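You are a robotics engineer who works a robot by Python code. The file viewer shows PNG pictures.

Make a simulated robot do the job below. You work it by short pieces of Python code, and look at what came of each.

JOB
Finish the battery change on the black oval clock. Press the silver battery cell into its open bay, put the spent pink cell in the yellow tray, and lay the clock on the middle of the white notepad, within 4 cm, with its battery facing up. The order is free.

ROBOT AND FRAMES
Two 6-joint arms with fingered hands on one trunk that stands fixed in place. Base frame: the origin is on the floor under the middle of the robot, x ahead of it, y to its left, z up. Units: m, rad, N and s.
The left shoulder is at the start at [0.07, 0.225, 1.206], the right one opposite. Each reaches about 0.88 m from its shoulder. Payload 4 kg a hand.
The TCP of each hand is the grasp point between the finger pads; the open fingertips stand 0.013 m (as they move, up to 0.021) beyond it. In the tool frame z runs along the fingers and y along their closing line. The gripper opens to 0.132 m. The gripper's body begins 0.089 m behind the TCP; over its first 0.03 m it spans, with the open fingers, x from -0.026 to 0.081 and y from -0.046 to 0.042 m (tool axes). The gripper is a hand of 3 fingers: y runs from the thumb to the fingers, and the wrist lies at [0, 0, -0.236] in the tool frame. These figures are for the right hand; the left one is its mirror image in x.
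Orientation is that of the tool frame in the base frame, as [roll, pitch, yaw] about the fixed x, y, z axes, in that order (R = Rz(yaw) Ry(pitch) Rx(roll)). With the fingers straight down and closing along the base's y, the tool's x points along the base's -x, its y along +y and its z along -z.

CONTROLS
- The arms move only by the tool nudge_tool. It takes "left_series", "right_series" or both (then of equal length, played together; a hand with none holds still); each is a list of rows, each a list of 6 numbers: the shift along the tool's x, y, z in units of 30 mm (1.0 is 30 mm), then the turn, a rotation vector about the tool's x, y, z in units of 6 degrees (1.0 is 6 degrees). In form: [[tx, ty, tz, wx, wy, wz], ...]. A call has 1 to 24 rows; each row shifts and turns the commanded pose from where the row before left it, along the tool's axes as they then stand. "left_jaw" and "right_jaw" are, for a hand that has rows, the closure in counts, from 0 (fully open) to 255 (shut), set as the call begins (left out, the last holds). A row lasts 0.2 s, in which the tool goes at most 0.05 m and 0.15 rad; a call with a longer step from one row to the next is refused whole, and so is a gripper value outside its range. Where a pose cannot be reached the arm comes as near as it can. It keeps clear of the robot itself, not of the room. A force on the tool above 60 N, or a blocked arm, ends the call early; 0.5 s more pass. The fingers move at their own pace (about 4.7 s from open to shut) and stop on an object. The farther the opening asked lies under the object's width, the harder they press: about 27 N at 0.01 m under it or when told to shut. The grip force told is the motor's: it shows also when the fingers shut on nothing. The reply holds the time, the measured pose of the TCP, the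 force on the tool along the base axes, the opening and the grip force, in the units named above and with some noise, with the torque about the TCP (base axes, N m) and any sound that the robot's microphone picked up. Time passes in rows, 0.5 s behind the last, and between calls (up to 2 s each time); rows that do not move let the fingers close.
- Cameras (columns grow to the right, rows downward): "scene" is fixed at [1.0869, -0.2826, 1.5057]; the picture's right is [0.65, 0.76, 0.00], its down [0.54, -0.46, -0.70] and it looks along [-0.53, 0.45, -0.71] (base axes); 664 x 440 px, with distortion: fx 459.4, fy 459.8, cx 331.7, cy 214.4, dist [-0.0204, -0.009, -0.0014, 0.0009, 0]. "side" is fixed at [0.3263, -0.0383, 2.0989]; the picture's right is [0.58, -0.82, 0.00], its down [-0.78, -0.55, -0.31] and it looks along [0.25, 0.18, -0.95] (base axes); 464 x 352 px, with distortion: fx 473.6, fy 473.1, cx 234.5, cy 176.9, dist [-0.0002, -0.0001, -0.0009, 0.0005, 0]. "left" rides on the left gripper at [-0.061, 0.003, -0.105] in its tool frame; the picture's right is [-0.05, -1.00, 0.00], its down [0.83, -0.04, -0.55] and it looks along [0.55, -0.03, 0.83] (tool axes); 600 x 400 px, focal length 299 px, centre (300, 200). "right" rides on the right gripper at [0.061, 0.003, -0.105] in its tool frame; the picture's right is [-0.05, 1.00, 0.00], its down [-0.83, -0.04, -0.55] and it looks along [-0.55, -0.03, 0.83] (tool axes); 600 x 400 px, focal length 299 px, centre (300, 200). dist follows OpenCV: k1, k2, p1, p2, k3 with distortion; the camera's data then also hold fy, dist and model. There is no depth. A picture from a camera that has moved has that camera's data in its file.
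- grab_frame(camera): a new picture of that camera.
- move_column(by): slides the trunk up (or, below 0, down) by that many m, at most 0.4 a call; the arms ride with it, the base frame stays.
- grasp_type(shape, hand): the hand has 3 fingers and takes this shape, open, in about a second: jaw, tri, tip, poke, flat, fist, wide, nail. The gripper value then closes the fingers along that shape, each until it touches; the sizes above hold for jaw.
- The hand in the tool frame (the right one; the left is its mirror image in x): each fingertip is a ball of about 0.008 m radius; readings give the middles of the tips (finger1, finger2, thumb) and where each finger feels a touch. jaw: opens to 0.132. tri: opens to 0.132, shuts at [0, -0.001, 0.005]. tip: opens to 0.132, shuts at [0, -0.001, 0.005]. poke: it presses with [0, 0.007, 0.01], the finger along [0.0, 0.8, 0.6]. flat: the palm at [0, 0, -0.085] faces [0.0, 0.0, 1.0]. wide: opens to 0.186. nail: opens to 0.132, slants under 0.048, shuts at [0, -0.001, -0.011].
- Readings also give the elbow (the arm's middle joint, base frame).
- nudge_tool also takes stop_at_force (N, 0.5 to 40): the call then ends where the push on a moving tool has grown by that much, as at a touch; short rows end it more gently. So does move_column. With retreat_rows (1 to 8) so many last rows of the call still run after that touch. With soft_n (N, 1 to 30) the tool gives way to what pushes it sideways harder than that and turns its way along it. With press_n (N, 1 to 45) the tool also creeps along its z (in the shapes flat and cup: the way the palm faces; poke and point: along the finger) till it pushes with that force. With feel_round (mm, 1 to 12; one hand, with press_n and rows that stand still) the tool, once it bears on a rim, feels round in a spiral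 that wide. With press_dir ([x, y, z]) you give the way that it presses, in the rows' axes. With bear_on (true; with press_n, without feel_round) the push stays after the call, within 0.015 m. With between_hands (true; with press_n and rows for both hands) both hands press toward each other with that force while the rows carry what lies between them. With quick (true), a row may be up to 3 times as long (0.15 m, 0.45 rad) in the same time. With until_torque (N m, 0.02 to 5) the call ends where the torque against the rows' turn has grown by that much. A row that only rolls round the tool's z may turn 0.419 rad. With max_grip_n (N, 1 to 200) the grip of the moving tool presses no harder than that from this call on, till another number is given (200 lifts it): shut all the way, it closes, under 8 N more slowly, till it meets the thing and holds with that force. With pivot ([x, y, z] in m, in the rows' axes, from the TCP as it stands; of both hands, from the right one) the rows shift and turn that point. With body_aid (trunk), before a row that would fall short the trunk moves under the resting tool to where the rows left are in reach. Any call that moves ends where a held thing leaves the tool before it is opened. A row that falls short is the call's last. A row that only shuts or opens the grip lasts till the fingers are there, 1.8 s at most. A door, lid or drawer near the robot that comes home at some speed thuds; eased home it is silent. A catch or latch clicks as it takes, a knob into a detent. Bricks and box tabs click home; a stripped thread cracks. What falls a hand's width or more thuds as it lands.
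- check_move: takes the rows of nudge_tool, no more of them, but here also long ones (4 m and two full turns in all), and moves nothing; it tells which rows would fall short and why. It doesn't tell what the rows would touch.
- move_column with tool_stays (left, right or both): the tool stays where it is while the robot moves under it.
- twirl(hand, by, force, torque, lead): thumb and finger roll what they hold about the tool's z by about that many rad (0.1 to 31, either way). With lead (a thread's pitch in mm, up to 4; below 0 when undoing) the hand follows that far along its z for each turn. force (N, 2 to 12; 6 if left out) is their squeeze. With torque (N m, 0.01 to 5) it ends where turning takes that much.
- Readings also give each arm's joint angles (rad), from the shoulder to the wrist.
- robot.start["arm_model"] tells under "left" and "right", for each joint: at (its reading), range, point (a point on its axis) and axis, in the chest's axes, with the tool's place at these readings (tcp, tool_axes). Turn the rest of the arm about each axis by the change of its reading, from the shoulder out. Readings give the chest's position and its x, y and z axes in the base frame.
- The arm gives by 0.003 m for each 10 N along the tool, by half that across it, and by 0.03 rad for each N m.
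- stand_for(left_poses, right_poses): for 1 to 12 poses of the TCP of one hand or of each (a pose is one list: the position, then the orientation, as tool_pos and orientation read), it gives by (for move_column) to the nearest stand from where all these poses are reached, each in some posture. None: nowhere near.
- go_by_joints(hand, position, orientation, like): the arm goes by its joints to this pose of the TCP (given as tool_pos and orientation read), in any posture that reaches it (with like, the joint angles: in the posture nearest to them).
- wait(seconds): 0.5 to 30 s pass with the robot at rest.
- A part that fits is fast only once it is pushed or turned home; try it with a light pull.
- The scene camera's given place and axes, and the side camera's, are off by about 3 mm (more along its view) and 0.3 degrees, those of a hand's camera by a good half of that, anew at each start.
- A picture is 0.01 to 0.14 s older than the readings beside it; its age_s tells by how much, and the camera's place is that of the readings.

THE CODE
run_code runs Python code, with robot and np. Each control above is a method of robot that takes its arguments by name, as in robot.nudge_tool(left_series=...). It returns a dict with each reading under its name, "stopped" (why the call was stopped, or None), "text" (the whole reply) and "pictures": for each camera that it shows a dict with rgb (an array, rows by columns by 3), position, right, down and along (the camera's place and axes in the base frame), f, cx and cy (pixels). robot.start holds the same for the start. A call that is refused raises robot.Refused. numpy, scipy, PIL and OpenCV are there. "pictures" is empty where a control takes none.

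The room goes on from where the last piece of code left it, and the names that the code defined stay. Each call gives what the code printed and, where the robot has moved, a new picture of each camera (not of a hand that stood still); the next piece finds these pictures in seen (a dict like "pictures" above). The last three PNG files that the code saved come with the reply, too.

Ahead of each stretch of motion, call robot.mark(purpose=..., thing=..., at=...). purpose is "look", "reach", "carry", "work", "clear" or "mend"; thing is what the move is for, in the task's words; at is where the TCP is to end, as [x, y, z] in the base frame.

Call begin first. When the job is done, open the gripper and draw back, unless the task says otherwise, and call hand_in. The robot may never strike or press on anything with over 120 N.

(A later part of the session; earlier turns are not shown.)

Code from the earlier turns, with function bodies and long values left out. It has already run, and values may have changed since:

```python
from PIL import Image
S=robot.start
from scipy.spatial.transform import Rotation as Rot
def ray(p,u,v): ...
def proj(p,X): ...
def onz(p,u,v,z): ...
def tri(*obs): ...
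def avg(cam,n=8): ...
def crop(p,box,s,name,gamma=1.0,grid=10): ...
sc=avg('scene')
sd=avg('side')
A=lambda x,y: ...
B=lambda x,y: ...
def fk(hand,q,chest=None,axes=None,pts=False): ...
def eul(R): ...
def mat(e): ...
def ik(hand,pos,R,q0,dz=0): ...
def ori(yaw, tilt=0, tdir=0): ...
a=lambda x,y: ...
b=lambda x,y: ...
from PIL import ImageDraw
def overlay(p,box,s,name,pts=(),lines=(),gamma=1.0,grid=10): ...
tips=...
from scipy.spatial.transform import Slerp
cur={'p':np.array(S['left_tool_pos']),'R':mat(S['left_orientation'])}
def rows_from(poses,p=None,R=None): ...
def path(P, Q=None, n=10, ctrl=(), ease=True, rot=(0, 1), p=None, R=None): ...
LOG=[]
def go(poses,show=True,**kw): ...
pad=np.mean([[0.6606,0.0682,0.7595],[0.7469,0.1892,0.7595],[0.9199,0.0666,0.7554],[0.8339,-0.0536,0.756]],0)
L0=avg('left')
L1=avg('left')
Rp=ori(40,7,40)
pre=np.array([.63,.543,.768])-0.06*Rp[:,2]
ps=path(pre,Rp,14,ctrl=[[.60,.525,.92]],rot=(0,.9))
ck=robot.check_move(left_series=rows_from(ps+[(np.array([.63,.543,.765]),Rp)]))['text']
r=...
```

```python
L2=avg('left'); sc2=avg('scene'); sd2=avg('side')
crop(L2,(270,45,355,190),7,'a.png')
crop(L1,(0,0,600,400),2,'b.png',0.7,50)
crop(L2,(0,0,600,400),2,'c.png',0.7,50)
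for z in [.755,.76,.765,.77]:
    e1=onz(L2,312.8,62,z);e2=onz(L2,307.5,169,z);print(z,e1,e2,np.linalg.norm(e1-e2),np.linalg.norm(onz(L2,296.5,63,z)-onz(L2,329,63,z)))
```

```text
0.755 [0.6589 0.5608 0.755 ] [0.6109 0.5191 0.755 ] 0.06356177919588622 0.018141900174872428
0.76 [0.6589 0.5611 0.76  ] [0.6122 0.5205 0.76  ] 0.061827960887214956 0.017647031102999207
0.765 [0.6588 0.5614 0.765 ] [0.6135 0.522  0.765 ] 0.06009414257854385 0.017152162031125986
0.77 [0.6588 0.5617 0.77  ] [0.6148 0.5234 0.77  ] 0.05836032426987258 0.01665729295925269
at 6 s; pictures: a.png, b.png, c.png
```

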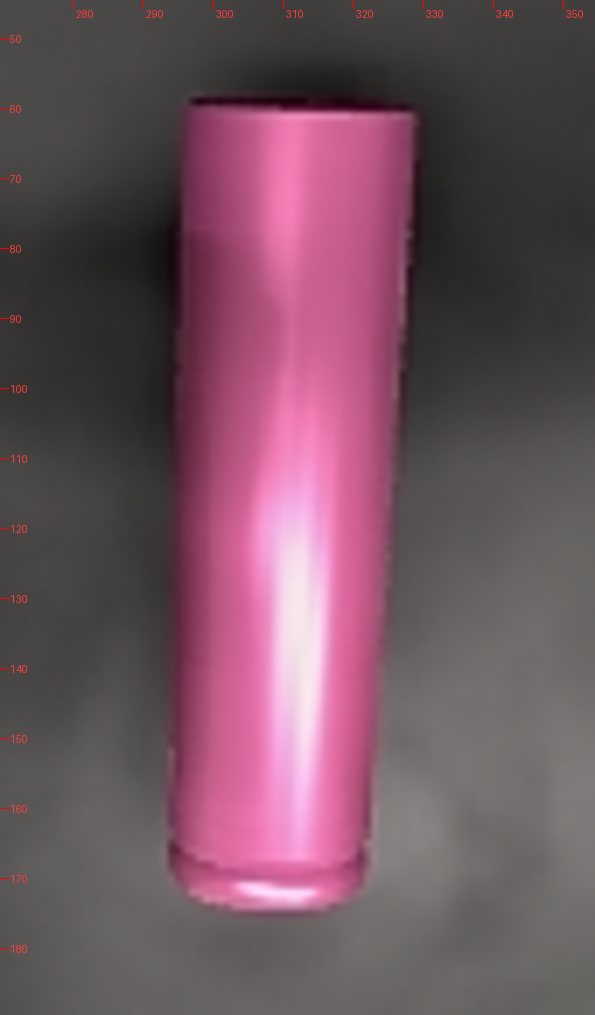

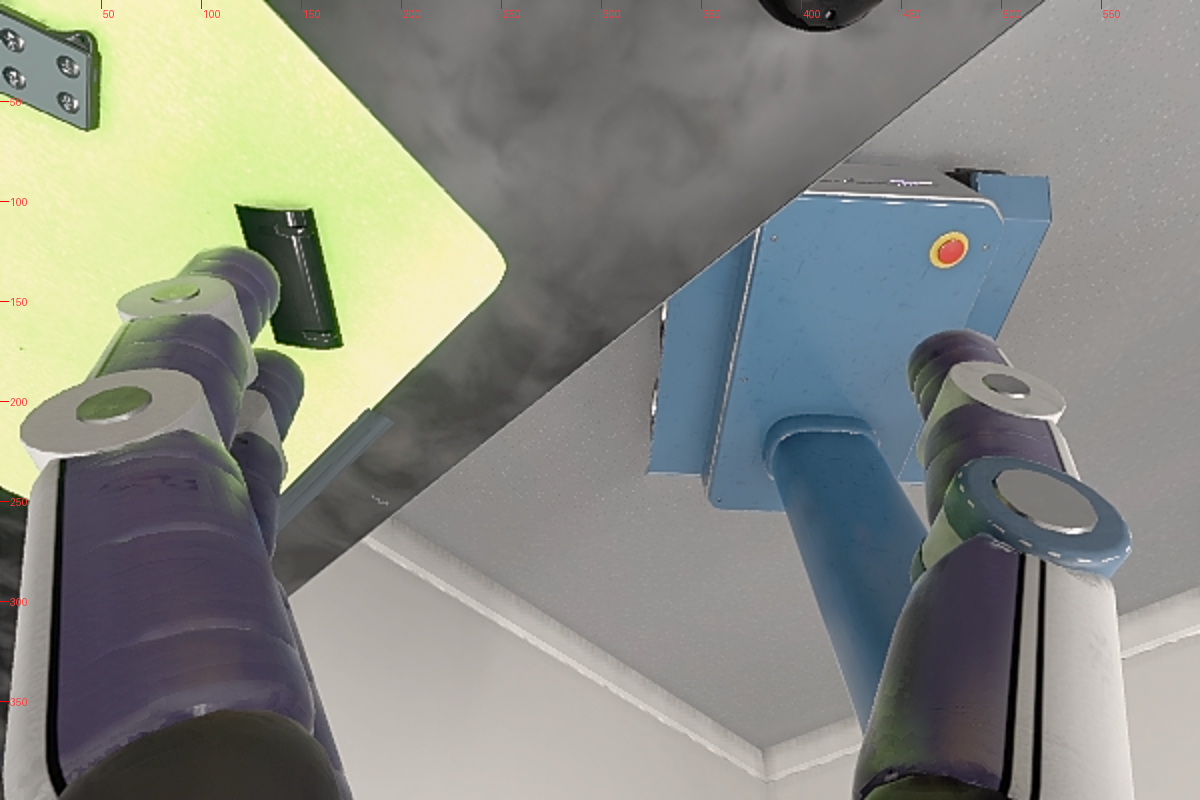

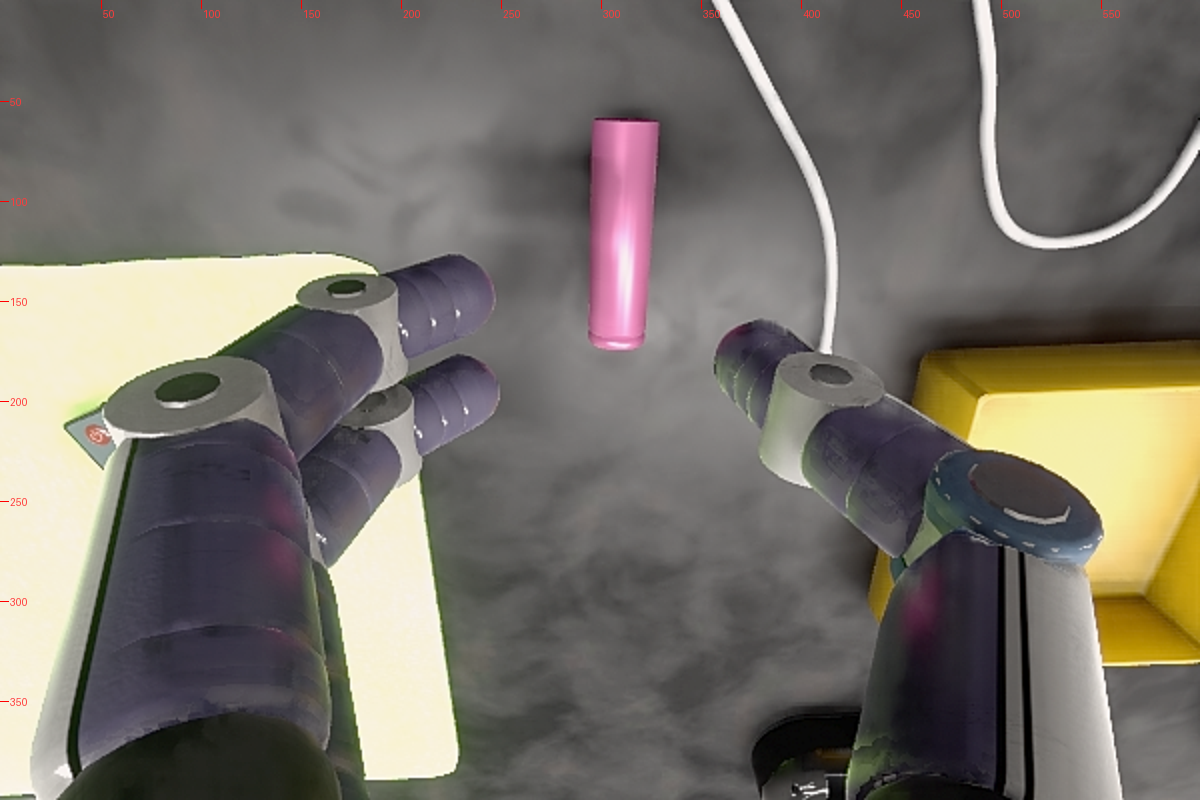

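```python
print('mat corner',tri((L1,253,135),(L0,267,93),(L2,227.5,386.5)))
print('cover corner',tri((L1,117.5,102),(L0,170.5,68.5)),tri((L1,171,173),(L0,205.5,124.5)))
TIP=np.array([0,-0.001,0.0042])
Rp=ori(41,7,41); c=np.array([.6355,.5405,.757]); g=c-Rp@TIP
robot.mark(purpose='reach',thing='spent pink cell',at=[float(x) for x in g])
ps=path(g+[0,0,.016],Rp,5,ctrl=[g+[0,0,.04]])
ck=robot.check_move(left_series=rows_from(ps+[(g,Rp)]))['text'];print(ck)
if ck.startswith('every'):
    r=go(ps,left_jaw=188)
    L3=avg('left',4)
    print(tri((L2,312.8,60),(L2,312.8,60.1)) if 0 else '')
    crop(L3,(200,30,400,270),4,'a.png')
```

```text
mat corner (array([0.3815, 0.4151, 0.7516]), [0.0012193817178747003, 0.00048262472606968633, 0.0015627550488879142])
cover corner (array([0.4058, 0.5417, 0.7478]), [0.0004686691092517955, 0.00046866910925169163]) (array([0.3325, 0.5057, 0.7507]), [7.551381315295896e-05, 7.551381315296397e-05])
every row is in reach
left fingertips at the last pose, as now bent (base frame): [[0.623, 0.572, 0.757], [0.605, 0.556, 0.754], [0.655, 0.517, 0.757]]
t: 7.6
left_tool_pos: [0.633, 0.5411, 0.7771]
left_orientation: [-3.136, 0.121, -2.426]
left_force: [-0.6, 0.1, -0.1]
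left_wrist_torque: [0.03, 0.0, 0.0]
left_opening: 0.0348
left_grasp_force: 0.1
left_shape: jaw
left_fingertips: [[-0.0122, 0.0259, 0.0054], [0.0118, 0.025, 0.005], [0.0003, -0.0261, 0.0039]]
left_joint angles: [2.011, 0.581, 0.0, 0.902, -0.302, -0.925, 1.901]
left joints allow a turn about the tool's z of: [4.887, -1.047]
chest position: [0.02, -0.0007, 1.0656]
cmd [0.6345 0.5409 0.7772] [-3.1416  0.1222 -2.426 ]
at 8 s; pictures: scene, left, side, a.png
```

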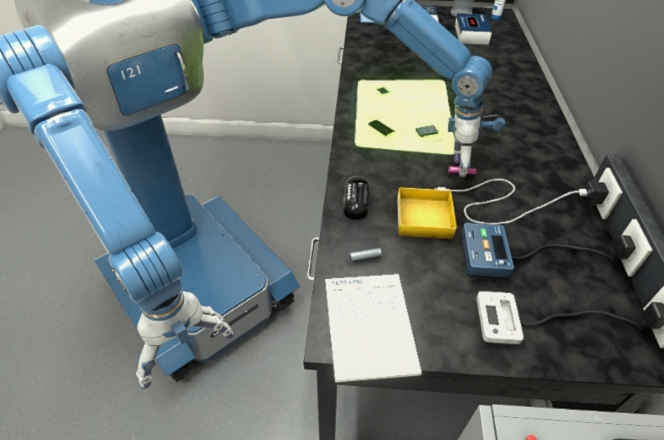

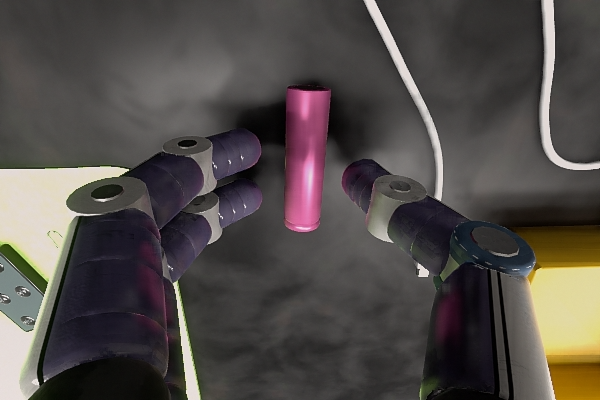

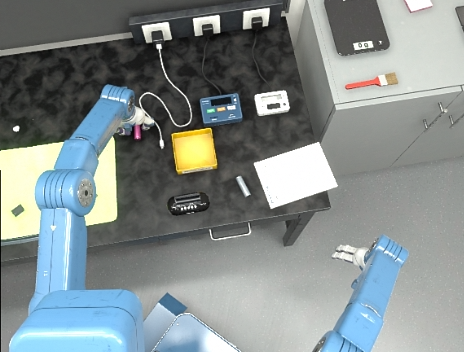

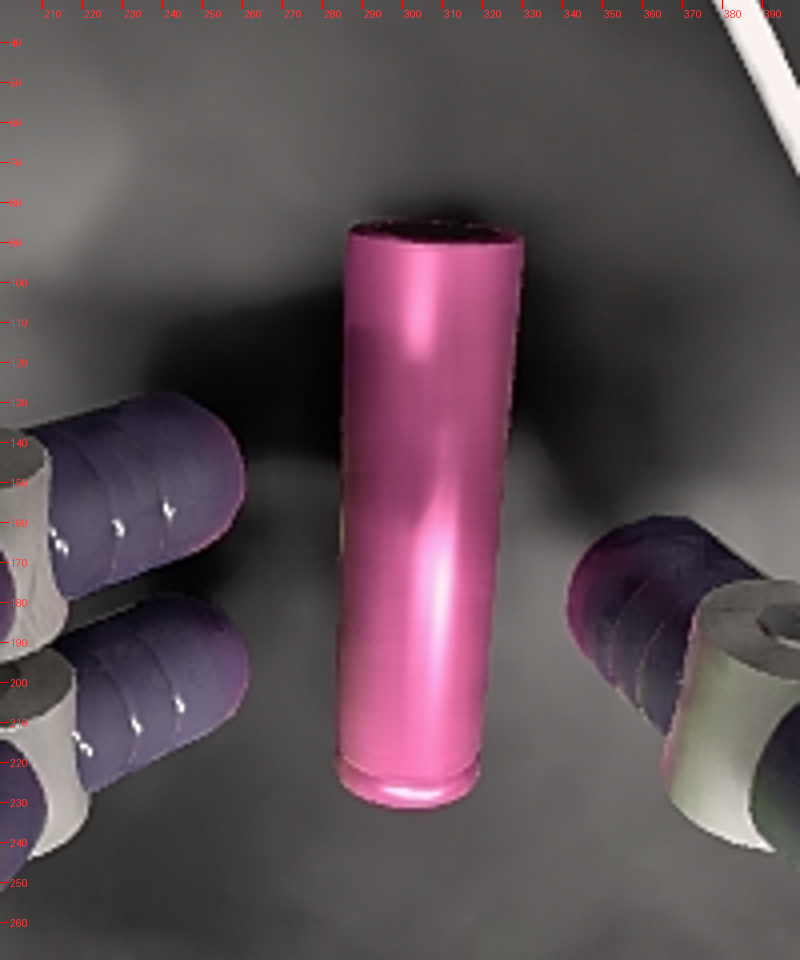

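```python
p0=cur['p'].copy()
ps=[(p0+[0,0,-d],Rp) for d in [.004,.008,.011,.0125,.014,.0155,.017,.0185,.020]]
ps.append((ps[-1][0]+[0,0,.0012],Rp))
r=go(ps,stop_at_force=2.5,retreat_rows=1)
```

```text
t: 9.6
left_tool_pos: [0.6328, 0.5412, 0.7683]
left_orientation: [-3.138, 0.12, -2.428]
left_force: [0.5, -0.6, -1.5]
left_wrist_torque: [0.01, 0.0, -0.02]
left_opening: 0.0348
left_grasp_force: 0.0
left_shape: jaw
left_fingertips: [[-0.0122, 0.0259, 0.0054], [0.012, 0.0268, 0.005], [0.0003, -0.0261, 0.0039]]
left_joint angles: [1.988, 0.579, 0.0, 0.895, -0.29, -0.913, 1.895]
left joints allow a turn about the tool's z of: [4.887, -1.047]
a touch in row 5; it went on from row 10
chest position: [0.02, -0.0007, 1.0656]
cmd [0.6345 0.5409 0.7584] [-3.1416  0.1222 -2.426 ]
at 10 s; pictures: scene, left, side
```

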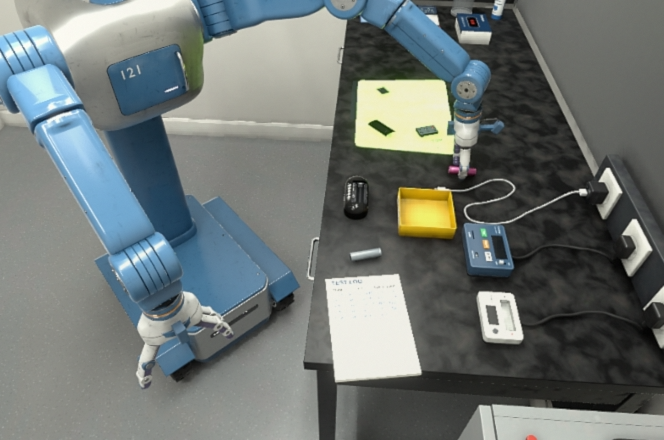

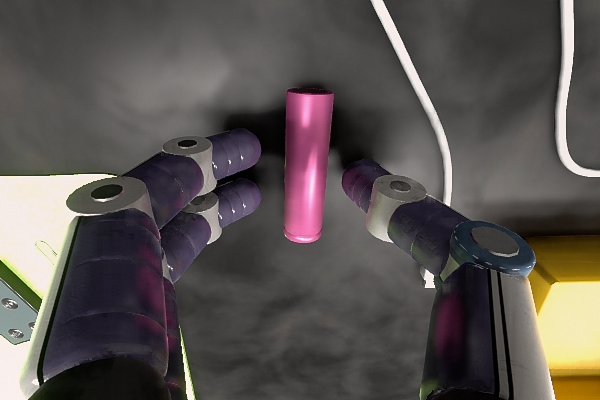

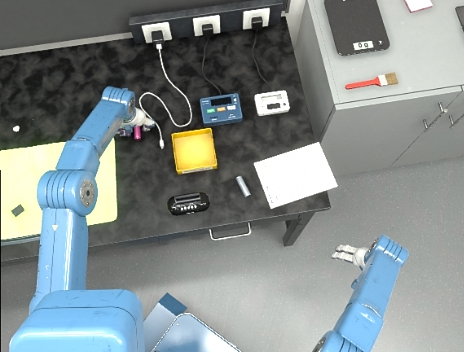

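```python
def go(poses,show=True,**kw):
    r=robot.nudge_tool(left_series=rows_from(poses),**kw); LOG.append(r)
    cur['p']=np.array(r['left_tool_pos']); cur['R']=mat(r['left_orientation'])
    if show: print('\n'.join(l for l in r['text'].split('\n') if not l.startswith(('right','trunk','left_elbow','chest','left joints'))));print('stopped',r['stopped'],'cmd',poses[-1][0],eul(poses[-1][1]),'\n')
    return r
def still(n): return [(cur['p'].copy(),cur['R'].copy())]*n
cur['p']=np.array(r['left_tool_pos']); cur['R']=mat(r['left_orientation'])
r=go(still(5),left_jaw=255,max_grip_n=10)
```

```text
t: 11.8
left_tool_pos: [0.6329, 0.5411, 0.7685]
left_orientation: [-3.138, 0.12, -2.428]
left_force: [0.0, -0.2, 0.0]
left_mean force: [0.0, -0.18, 0.03]
left_wrist_torque: [-0.02, -0.01, -0.01]
left_opening: 0.0136
left_grasp_force: 10.2
left_shape: jaw
left_fingertips: [[-0.0127, 0.0139, 0.0052], [0.0122, 0.0145, 0.0052], [-0.0006, -0.0152, 0.0037]]
left_touch: [[-0.0105, 0.0073, 0.0068], [0.0114, 0.008, 0.0047], [-0.0004, -0.0086, 0.0066]]
left_joint angles: [1.988, 0.579, 0.0, 0.895, -0.29, -0.911, 1.895]
stopped None cmd [0.6328 0.5412 0.7683] [-3.138  0.12  -2.428]
at 12 s; pictures: scene, left, side
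```

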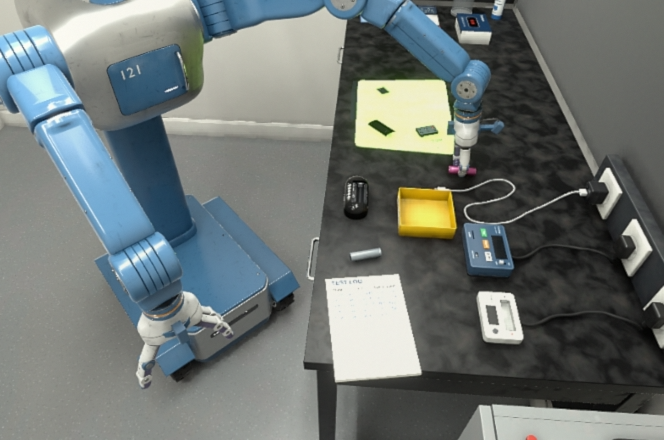

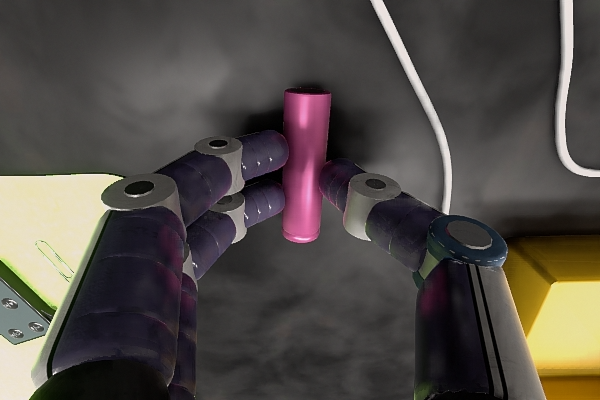

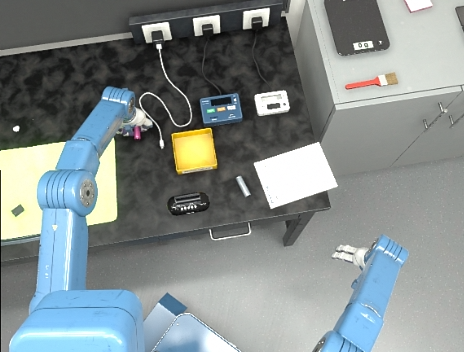

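```python
L4=avg('left',4)
robot.mark(purpose='carry',thing='spent pink cell',at=[0.677,0.349,0.771])
Rt=ori(46,7,46); p0=cur['p'].copy()
ps=path(np.array([.677,.35,.825]),Rt,14,ctrl=[p0+[0,0,.05],p0+[0,-.01,.10],[.672,.38,.86]],rot=(.2,1))
ck=robot.check_move(left_series=rows_from(ps+[(np.array([.677,.35,.768]),Rt)]))['text'];print(ck)
if ck.startswith('every'):
    r=go(ps)
    L5=avg('left')
    crop(L5,(0,0,600,400),2,'a.png',0.7,50)
```

```text
every row is in reach
left fingertips at the last pose, as now bent (base frame): [[0.677, 0.368, 0.763], [0.661, 0.351, 0.76], [0.69, 0.34, 0.763]]
t: 15.2
left_tool_pos: [0.6772, 0.3493, 0.8247]
left_orientation: [-3.141, 0.119, -2.339]
left_force: [0.2, -0.9, -0.6]
left_wrist_torque: [-0.02, 0.01, 0.0]
left_opening: 0.0136
left_grasp_force: 10.4
left_shape: jaw
left_fingertips: [[-0.0127, 0.0139, 0.0052], [0.0122, 0.0145, 0.0052], [-0.0006, -0.0152, 0.0037]]
left_touch: [[-0.0101, 0.0076, 0.0072], [0.0112, 0.0081, 0.0046], [0.0009, -0.0083, 0.0064]]
left_joint angles: [2.133, 0.213, 0.0, 1.096, -0.223, -0.923, 2.313]
stopped None cmd [0.677 0.35  0.825] [-3.1416  0.1222 -2.3387]
at 15 s; pictures: scene, left, side, a.png
```

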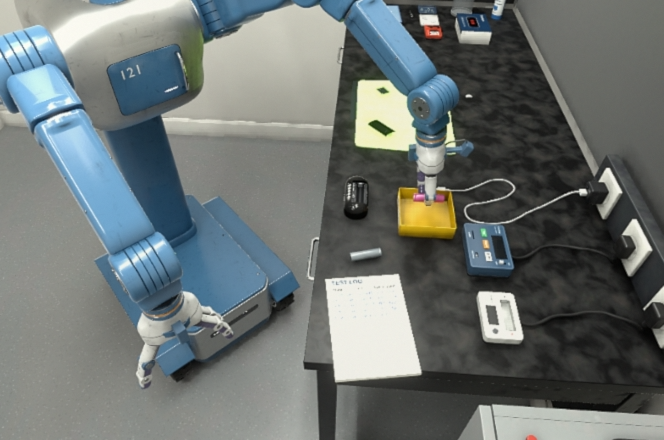

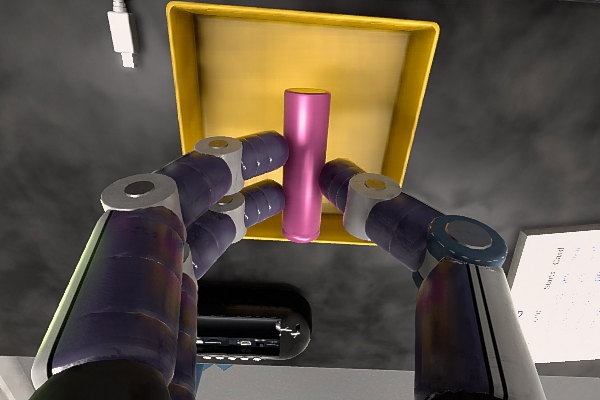

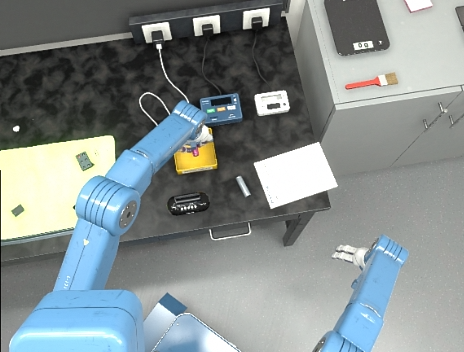

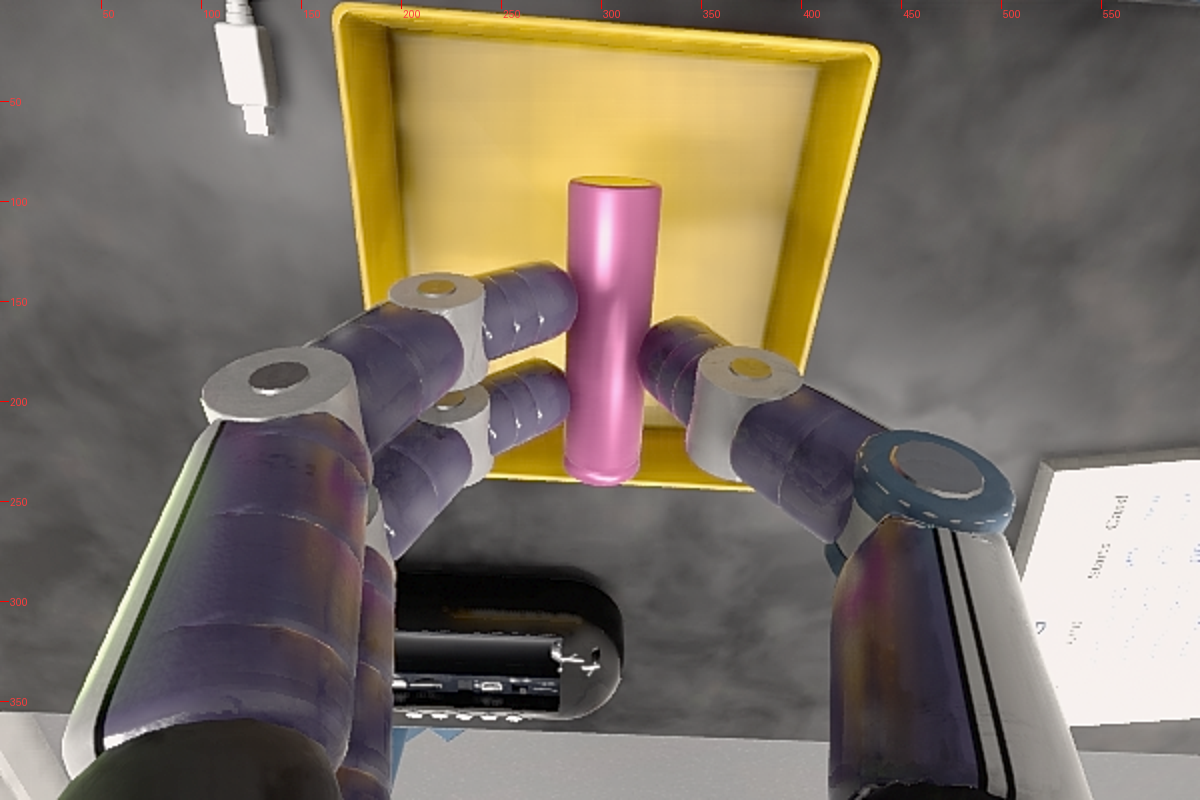

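```python
c2,_=tri((L5,168.5,3),(L2,462,177),(L3,524,228)) if 0 else tri((L5,168.5,3),(L2,462,177)); print(c2,_)
c3=onz(L5,436.5,24,c2[2]); print(c3,np.linalg.norm(c3-c2),np.degrees(np.arctan2(*(c3-c2)[[1,0]])))
n1=onz(L5,330,241,c2[2]); u=(c3-c2)/np.linalg.norm(c3-c2); v=np.array([u[1],-u[0],0]); w=(n1-c2)@v
trayc=(c2+c3)/2+v*w/2; print(w,trayc)
crop(L5,(185,275,325,370),9,'a.png',0.5,10)
```

```text
[0.675  0.4436 0.761 ] [0.001229983875483132, 0.0012299838754830149]
[0.7688 0.3488 0.761 ] 0.13338638981273582 -45.265373099932106
0.13562589766207334 [0.6737 0.3485 0.761 ]
at 15 s; pictures: a.png
```

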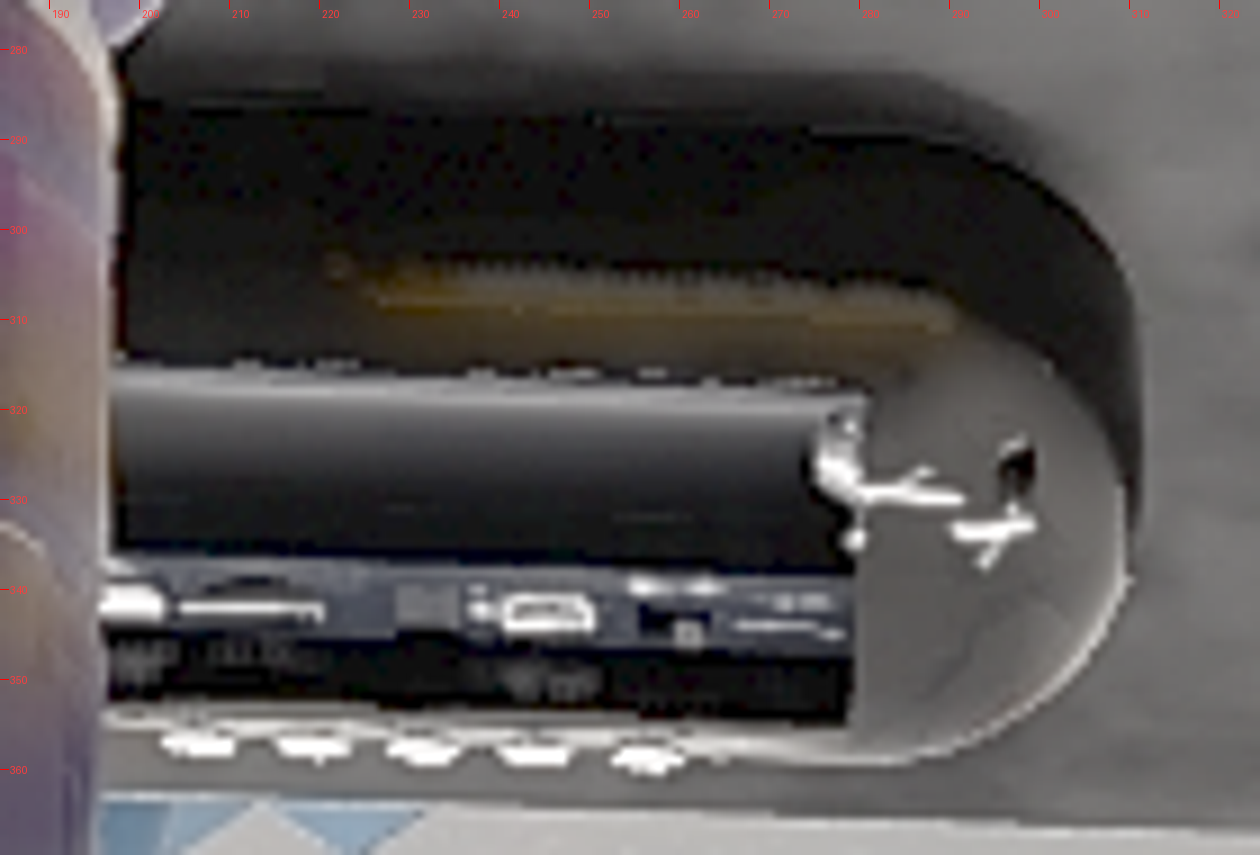

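```python
z=.786;c2=onz(L5,168.5,3,z);c3=onz(L5,436.5,24,z);n1=onz(L5,330,241,z); u=(c3-c2)/np.linalg.norm(c3-c2); v=np.array([u[1],-u[0],0]); w=(n1-c2)@v
trayc=(c2+c3)/2+v*w/2; print(np.linalg.norm(c3-c2),w,trayc)
g=np.array([trayc[0],trayc[1],.7705])-Rt[:,1]*.002
robot.mark(purpose='carry',thing='spent pink cell',at=[float(x) for x in g])
ps=path(g+[0,0,.006],Rt,6,ctrl=[g+[0,0,.035]])
r=go(ps)
if abs(r['left_force'][2])<2.5:
    p0=cur['p'].copy()
    r=go([(p0+[0,0,-.0012*i],Rt) for i in range(1,10)],stop_at_force=2)
```

```text
0.11484330161931727 0.11595487153868965 [0.6786 0.3536 0.786 ]
t: 16.8
left_tool_pos: [0.6816, 0.3525, 0.776]
left_orientation: [3.141, 0.12, -2.329]
left_force: [0.0, 0.5, -0.2]
left_wrist_torque: [0.0, -0.02, 0.01]
left_opening: 0.0136
left_grasp_force: 10.2
left_shape: jaw
left_fingertips: [[-0.0127, 0.0139, 0.0052], [0.0122, 0.0145, 0.0052], [-0.0006, -0.0152, 0.0037]]
left_touch: [[-0.0111, 0.0076, 0.0068], [0.0108, 0.0082, 0.0048], [0.0002, -0.009, 0.0059]]
left_joint angles: [2.028, 0.213, 0.0, 1.056, -0.213, -0.855, 2.316]
stopped None cmd [0.6801 0.3522 0.7765] [-3.1416  0.1222 -2.3387] 

t: 18.9
left_tool_pos: [0.6809, 0.3525, 0.7688]
left_orientation: [-3.141, 0.127, -2.345]
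left_force: [0.1, 0.3, 0.9]
left_wrist_torque: [0.01, -0.02, 0.01]
left_opening: 0.0136
left_grasp_force: 10.3
left_shape: jaw
left_fingertips: [[-0.0127, 0.0139, 0.0052], [0.0122, 0.0145, 0.0052], [-0.0006, -0.0152, 0.0037]]
left_touch: [[-0.0109, 0.008, 0.008], [0.0107, 0.0079, 0.0052], [0.0005, -0.0091, 0.0064]]
left_joint angles: [2.019, 0.211, 0.0, 1.058, -0.215, -0.84, 2.306]
stopped in row 8 (left hand): the force on the tool changed by as much as was asked; the commanded pose now lies on the row's line, as far along as the tool got
stopped stopped in row 8 (left hand): the force on the tool changed by as much as was asked; the commanded pose now lies on the row's line, as far along as the tool got cmd [0.6816 0.3525 0.7652] [-3.1416  0.1222 -2.3387]
at 19 s; pictures: scene, left, side
```

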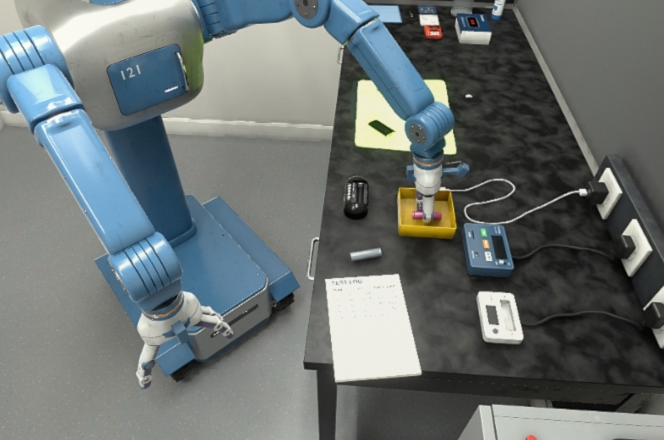

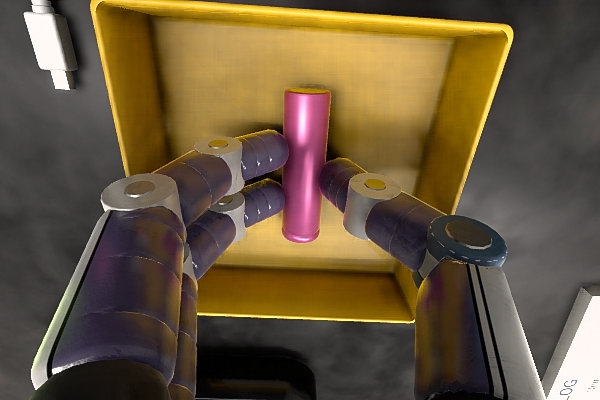

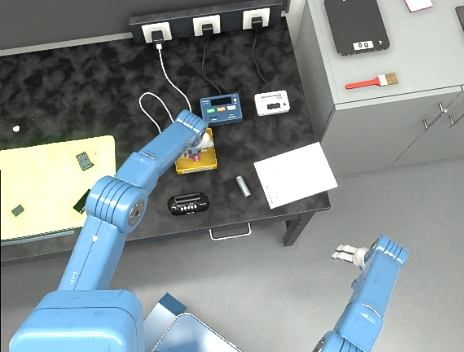

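```python
L6=avg('left',4)
p0=cur['p'].copy()
robot.mark(purpose='clear',thing='spent pink cell',at=[float(x) for x in p0+[0,0,.05]])
r=go(still(3)+[(p0+[0,0,d],Rt) for d in [.004,.015,.032,.05]],left_jaw=195)
L7=avg('left',4)
Rs=ori(61)
robot.mark(purpose='reach',thing='silver battery cell',at=[.674,.173,.767])
p0=cur['p'].copy()
ps=path(np.array([.674,.173,.815]),Rs,10,ctrl=[p0+[0,-.01,.04],[.674,.18,.865]])
ck=robot.check_move(left_series=rows_from(ps+[(np.array([.674,.173,.765]),Rs)]))['text'];print(ck)
if ck.startswith('every'):
    r=go(ps,left_jaw=188)
    L8=avg('left')
    crop(L8,(0,0,600,400),2,'a.png',0.7,50)
    crop(L8,(250,30,370,210),6,'b.png',1,10)
```

```text
t: 21.3
left_tool_pos: [0.6807, 0.3523, 0.8195]
left_orientation: [-3.14, 0.124, -2.338]
left_force: [0.1, 0.2, -0.5]
left_wrist_torque: [-0.01, 0.01, -0.02]
left_opening: 0.0314
left_grasp_force: 0.0
left_shape: jaw
left_fingertips: [[-0.0122, 0.0233, 0.0052], [0.0115, 0.0233, 0.0043], [0.0001, -0.0255, 0.0039]]
left_joint angles: [2.119, 0.215, 0.0, 1.08, -0.225, -0.918, 2.311]
stopped None cmd [0.6809 0.3525 0.8188] [-3.1416  0.1222 -2.3387] 

every row is in reach
left fingertips at the last pose, as now bent (base frame): [[0.66, 0.195, 0.759], [0.648, 0.175, 0.759], [0.696, 0.161, 0.76]]
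t: 23.7
left_tool_pos: [0.6729, 0.1735, 0.8144]
left_orientation: [3.137, 0.002, -2.077]
left_force: [0.8, 0.8, -0.1]
left_wrist_torque: [0.01, -0.04, 0.03]
left_opening: 0.0347
left_grasp_force: 0.1
left_shape: jaw
left_fingertips: [[-0.0113, 0.0253, 0.0048], [0.0117, 0.025, 0.0048], [-0.0001, -0.0271, 0.004]]
left_joint angles: [2.08, -0.103, 0.0, 1.031, 0.052, -1.033, 2.698]
stopped None cmd [0.674 0.173 0.815] [-3.1416  0.     -2.0769]
at 24 s; pictures: scene, left, side, a.png, b.png
```

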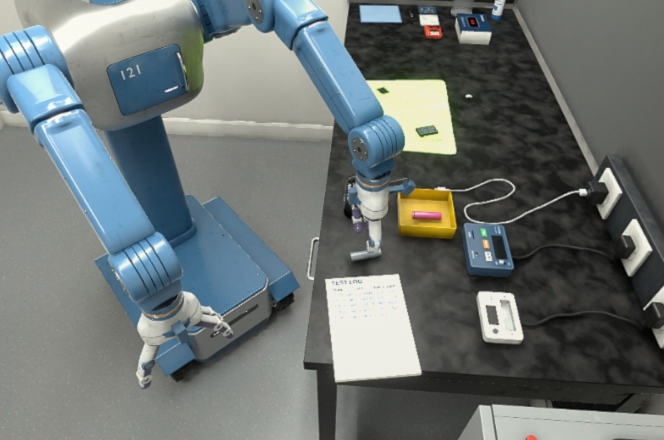

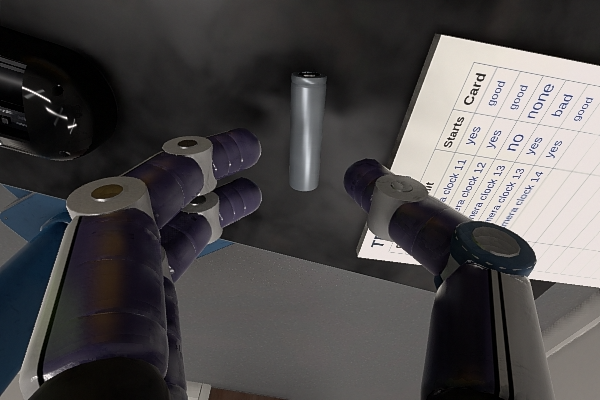

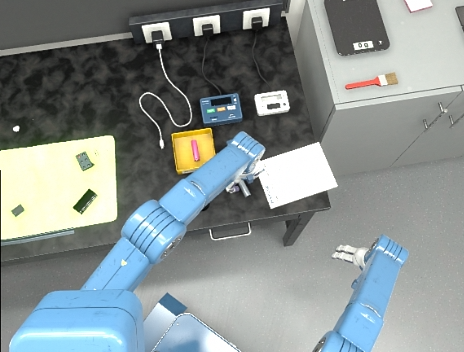

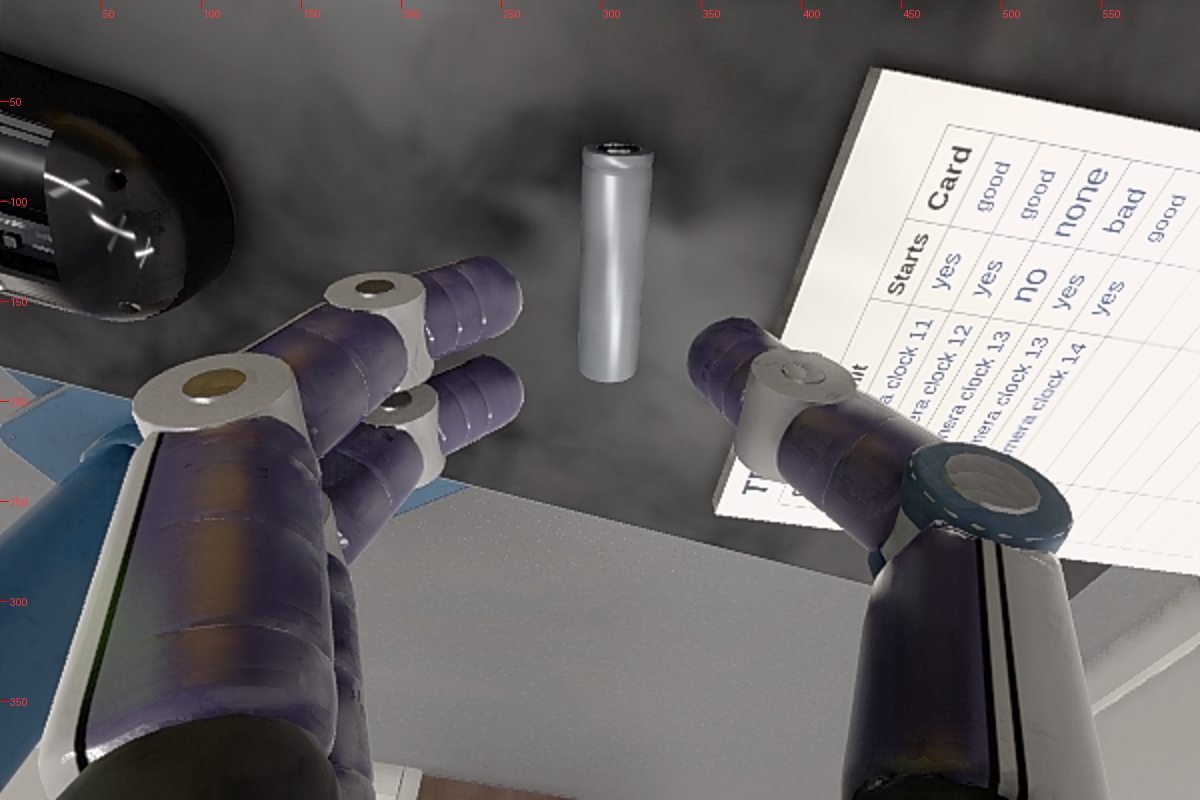

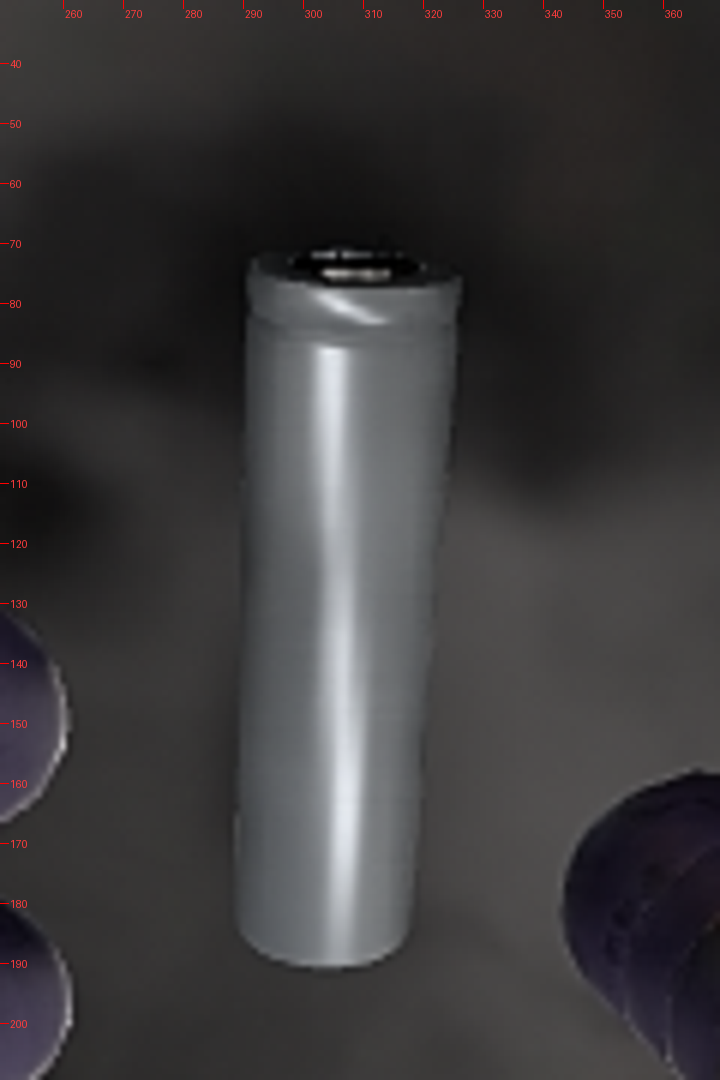

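```python
crop(L7,(165,285,325,380),8,'a.png',0.6,10)
crop(L8,(0,20,130,170),8,'b.png',0.45,10)
crop(L2,(370,345,440,400),12,'c.png',0.5,10)
for z in [.758,.76,.762]:
    e1=onz(L8,308.5,74,z);e2=onz(L8,303.3,182,z);print(z,e1,e2,(e1+e2)/2,np.linalg.norm(e1-e2),np.linalg.norm(onz(L8,290.3,90,z)-onz(L8,325.4,91.5,z)),np.degrees(np.arctan2(*(e1-e2)[[1,0]])))
print('screw',tri((L8,58.5,90),(L5,297.3,326.5)))
print('bay outer R',tri((L8,26,65),(L5,280.7,318.5)))
print('bay inner R',tri((L8,29.5,145),(L5,278.7,355)))
print('pad2',tri((L8,440.5,34.5),(L5,527,235.5)))
```

```text
0.758 [0.6902 0.1983 0.758 ] [0.6606 0.1428 0.758 ] [0.6754 0.1706 0.758 ] 0.0629164360953522 0.018239505159293685 61.91353354645376
0.76 [0.6903 0.1987 0.76  ] [0.6611 0.1439 0.76  ] [0.6757 0.1713 0.76  ] 0.06213291883389079 0.018012363127421965 61.91353354645381
0.762 [0.6904 0.1991 0.762 ] [0.6616 0.1449 0.762 ] [0.676 0.172 0.762] 0.06134940157242941 0.017785221095550353 61.91353354645376
screw (array([0.585 , 0.2458, 0.7774]), [0.0004987855625303305, 0.0004987855625303926])
bay outer R (array([0.5805, 0.2597, 0.7767]), [0.000361656258865285, 0.0003616562588652659])
bay inner R (array([0.5535, 0.2332, 0.7804]), [0.000577117962778209, 0.0005771179627780596])
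pad2 (array([0.7543, 0.1862, 0.7552]), [2.164046221743997e-05, 2.1640462217431724e-05])
at 24 s; pictures: a.png, b.png, c.png
```

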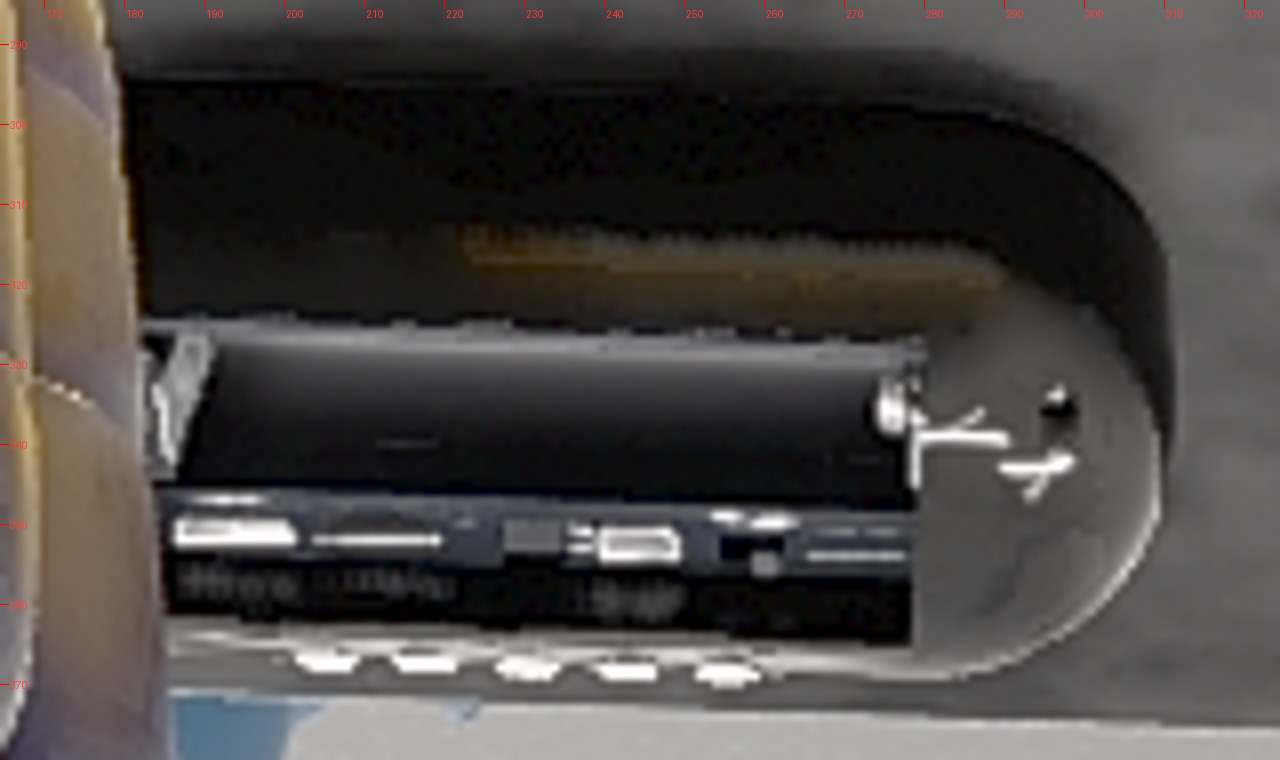

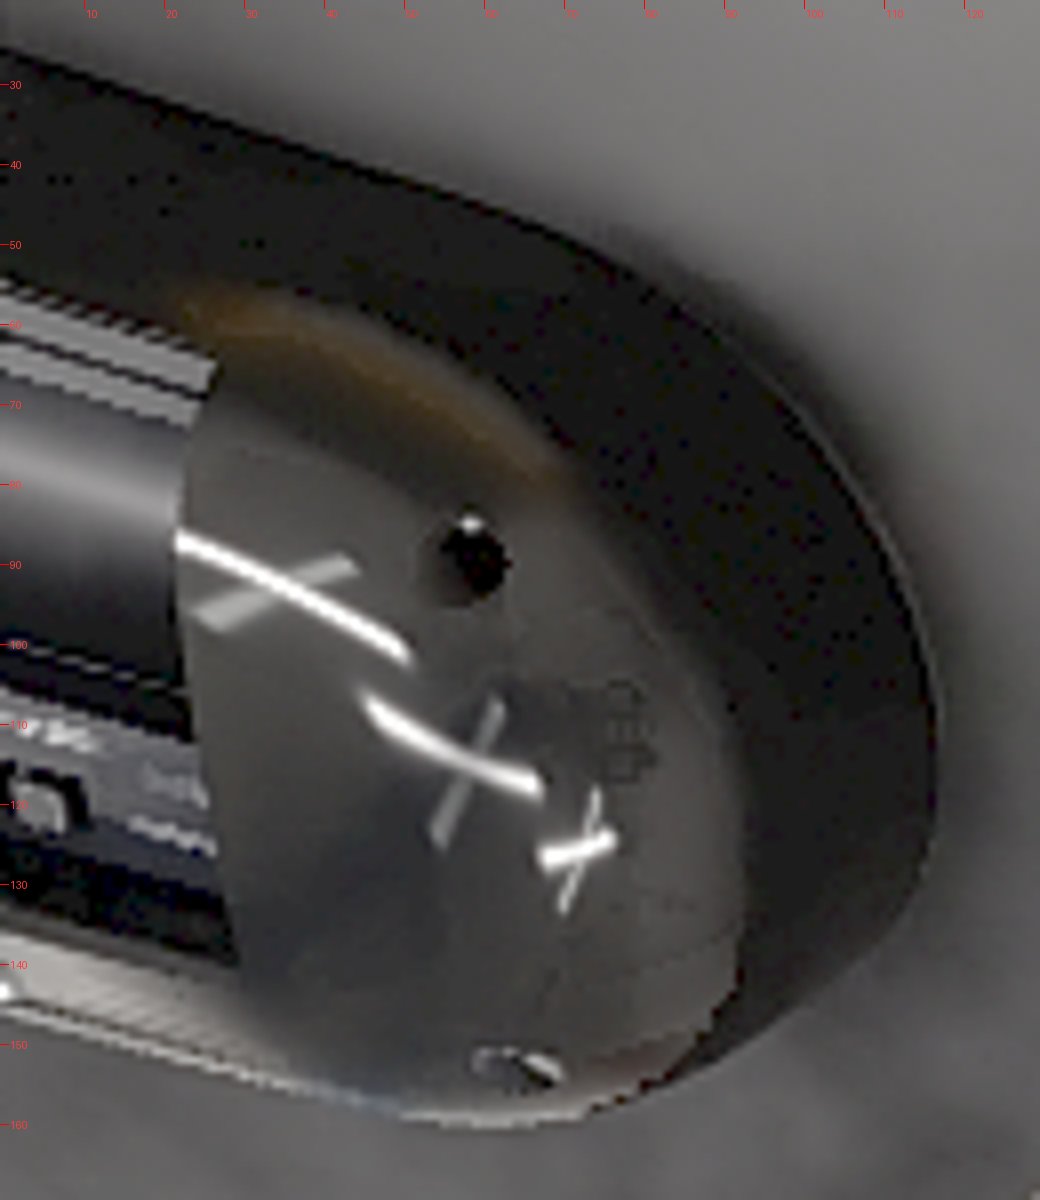

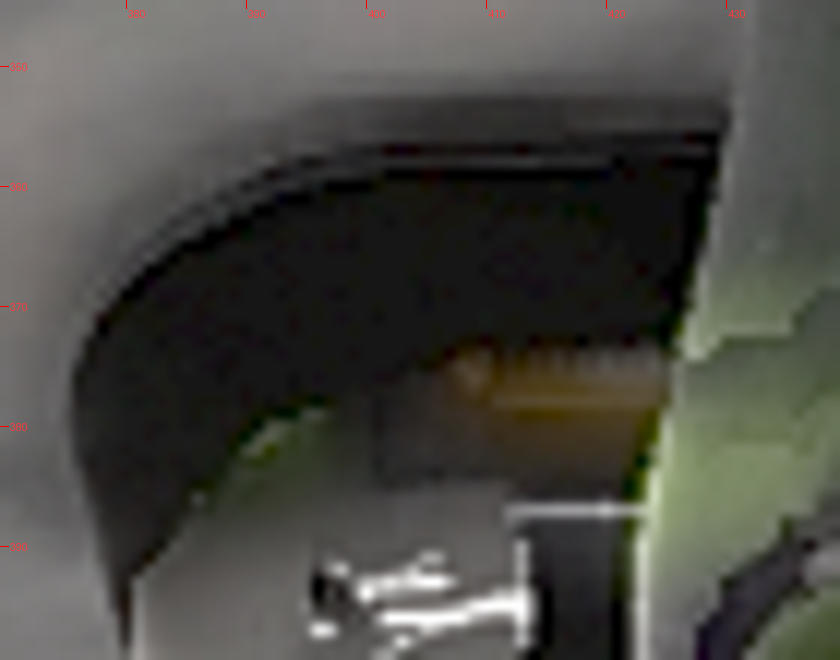

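```python
e1=onz(L8,308.6,77.4,.769);e2=onz(L8,303.2,190.5,.769);c=(e1+e2)/2;print(c,np.linalg.norm(e1-e2))
Rs=ori(61.9); g=np.array([c[0],c[1],.7682])+Rs[:,1]*.0005
robot.mark(purpose='reach',thing='silver battery cell',at=[float(x) for x in g])
r=go(path(g,Rs,7,ctrl=[g+[0,0,.03]],rot=(0,.5)))
if abs(r['left_force'][2])<2.5:
    L9=avg('left',3)
    r=go(still(5),left_jaw=255,max_grip_n=10)
    L10=avg('left')
    crop(L10,(240,70,370,270),5,'a.png')
```

```text
[0.6755 0.1712 0.769 ] 0.06288297555803102
t: 25.6
left_tool_pos: [0.6756, 0.1708, 0.7685]
left_orientation: [3.138, -0.001, -2.066]
left_force: [-0.2, 0.5, 0.0]
left_wrist_torque: [-0.01, -0.03, 0.0]
left_opening: 0.0347
left_grasp_force: 0.0
left_shape: jaw
left_fingertips: [[-0.0113, 0.0253, 0.0048], [0.0117, 0.025, 0.0048], [-0.0001, -0.0271, 0.004]]
left_joint angles: [1.981, -0.101, 0.0, 0.988, 0.047, -0.974, 2.714]
stopped None cmd [0.6751 0.1714 0.7682] [-3.1416  0.     -2.0612] 

t: 27.7
left_tool_pos: [0.6755, 0.1707, 0.7687]
left_orientation: [3.138, -0.001, -2.066]
left_force: [-0.2, 0.8, 0.3]
left_mean force: [0.07, 0.1, 0.18]
left_wrist_torque: [0.03, 0.0, 0.0]
left_opening: 0.0133
left_grasp_force: 9.8
left_shape: jaw
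left_fingertips: [[-0.0118, 0.0139, 0.005], [0.0119, 0.0148, 0.0048], [-0.0005, -0.0151, 0.0037]]
left_touch: [[-0.0117, 0.0091, 0.0072], [0.0111, 0.0079, 0.0074], [0.0004, -0.0096, 0.0057]]
left_joint angles: [1.981, -0.103, 0.0, 0.99, 0.047, -0.974, 2.714]
stopped None cmd [0.6756 0.1708 0.7685] [ 3.138 -0.001 -2.066]
at 28 s; pictures: scene, left, side, a.png
```

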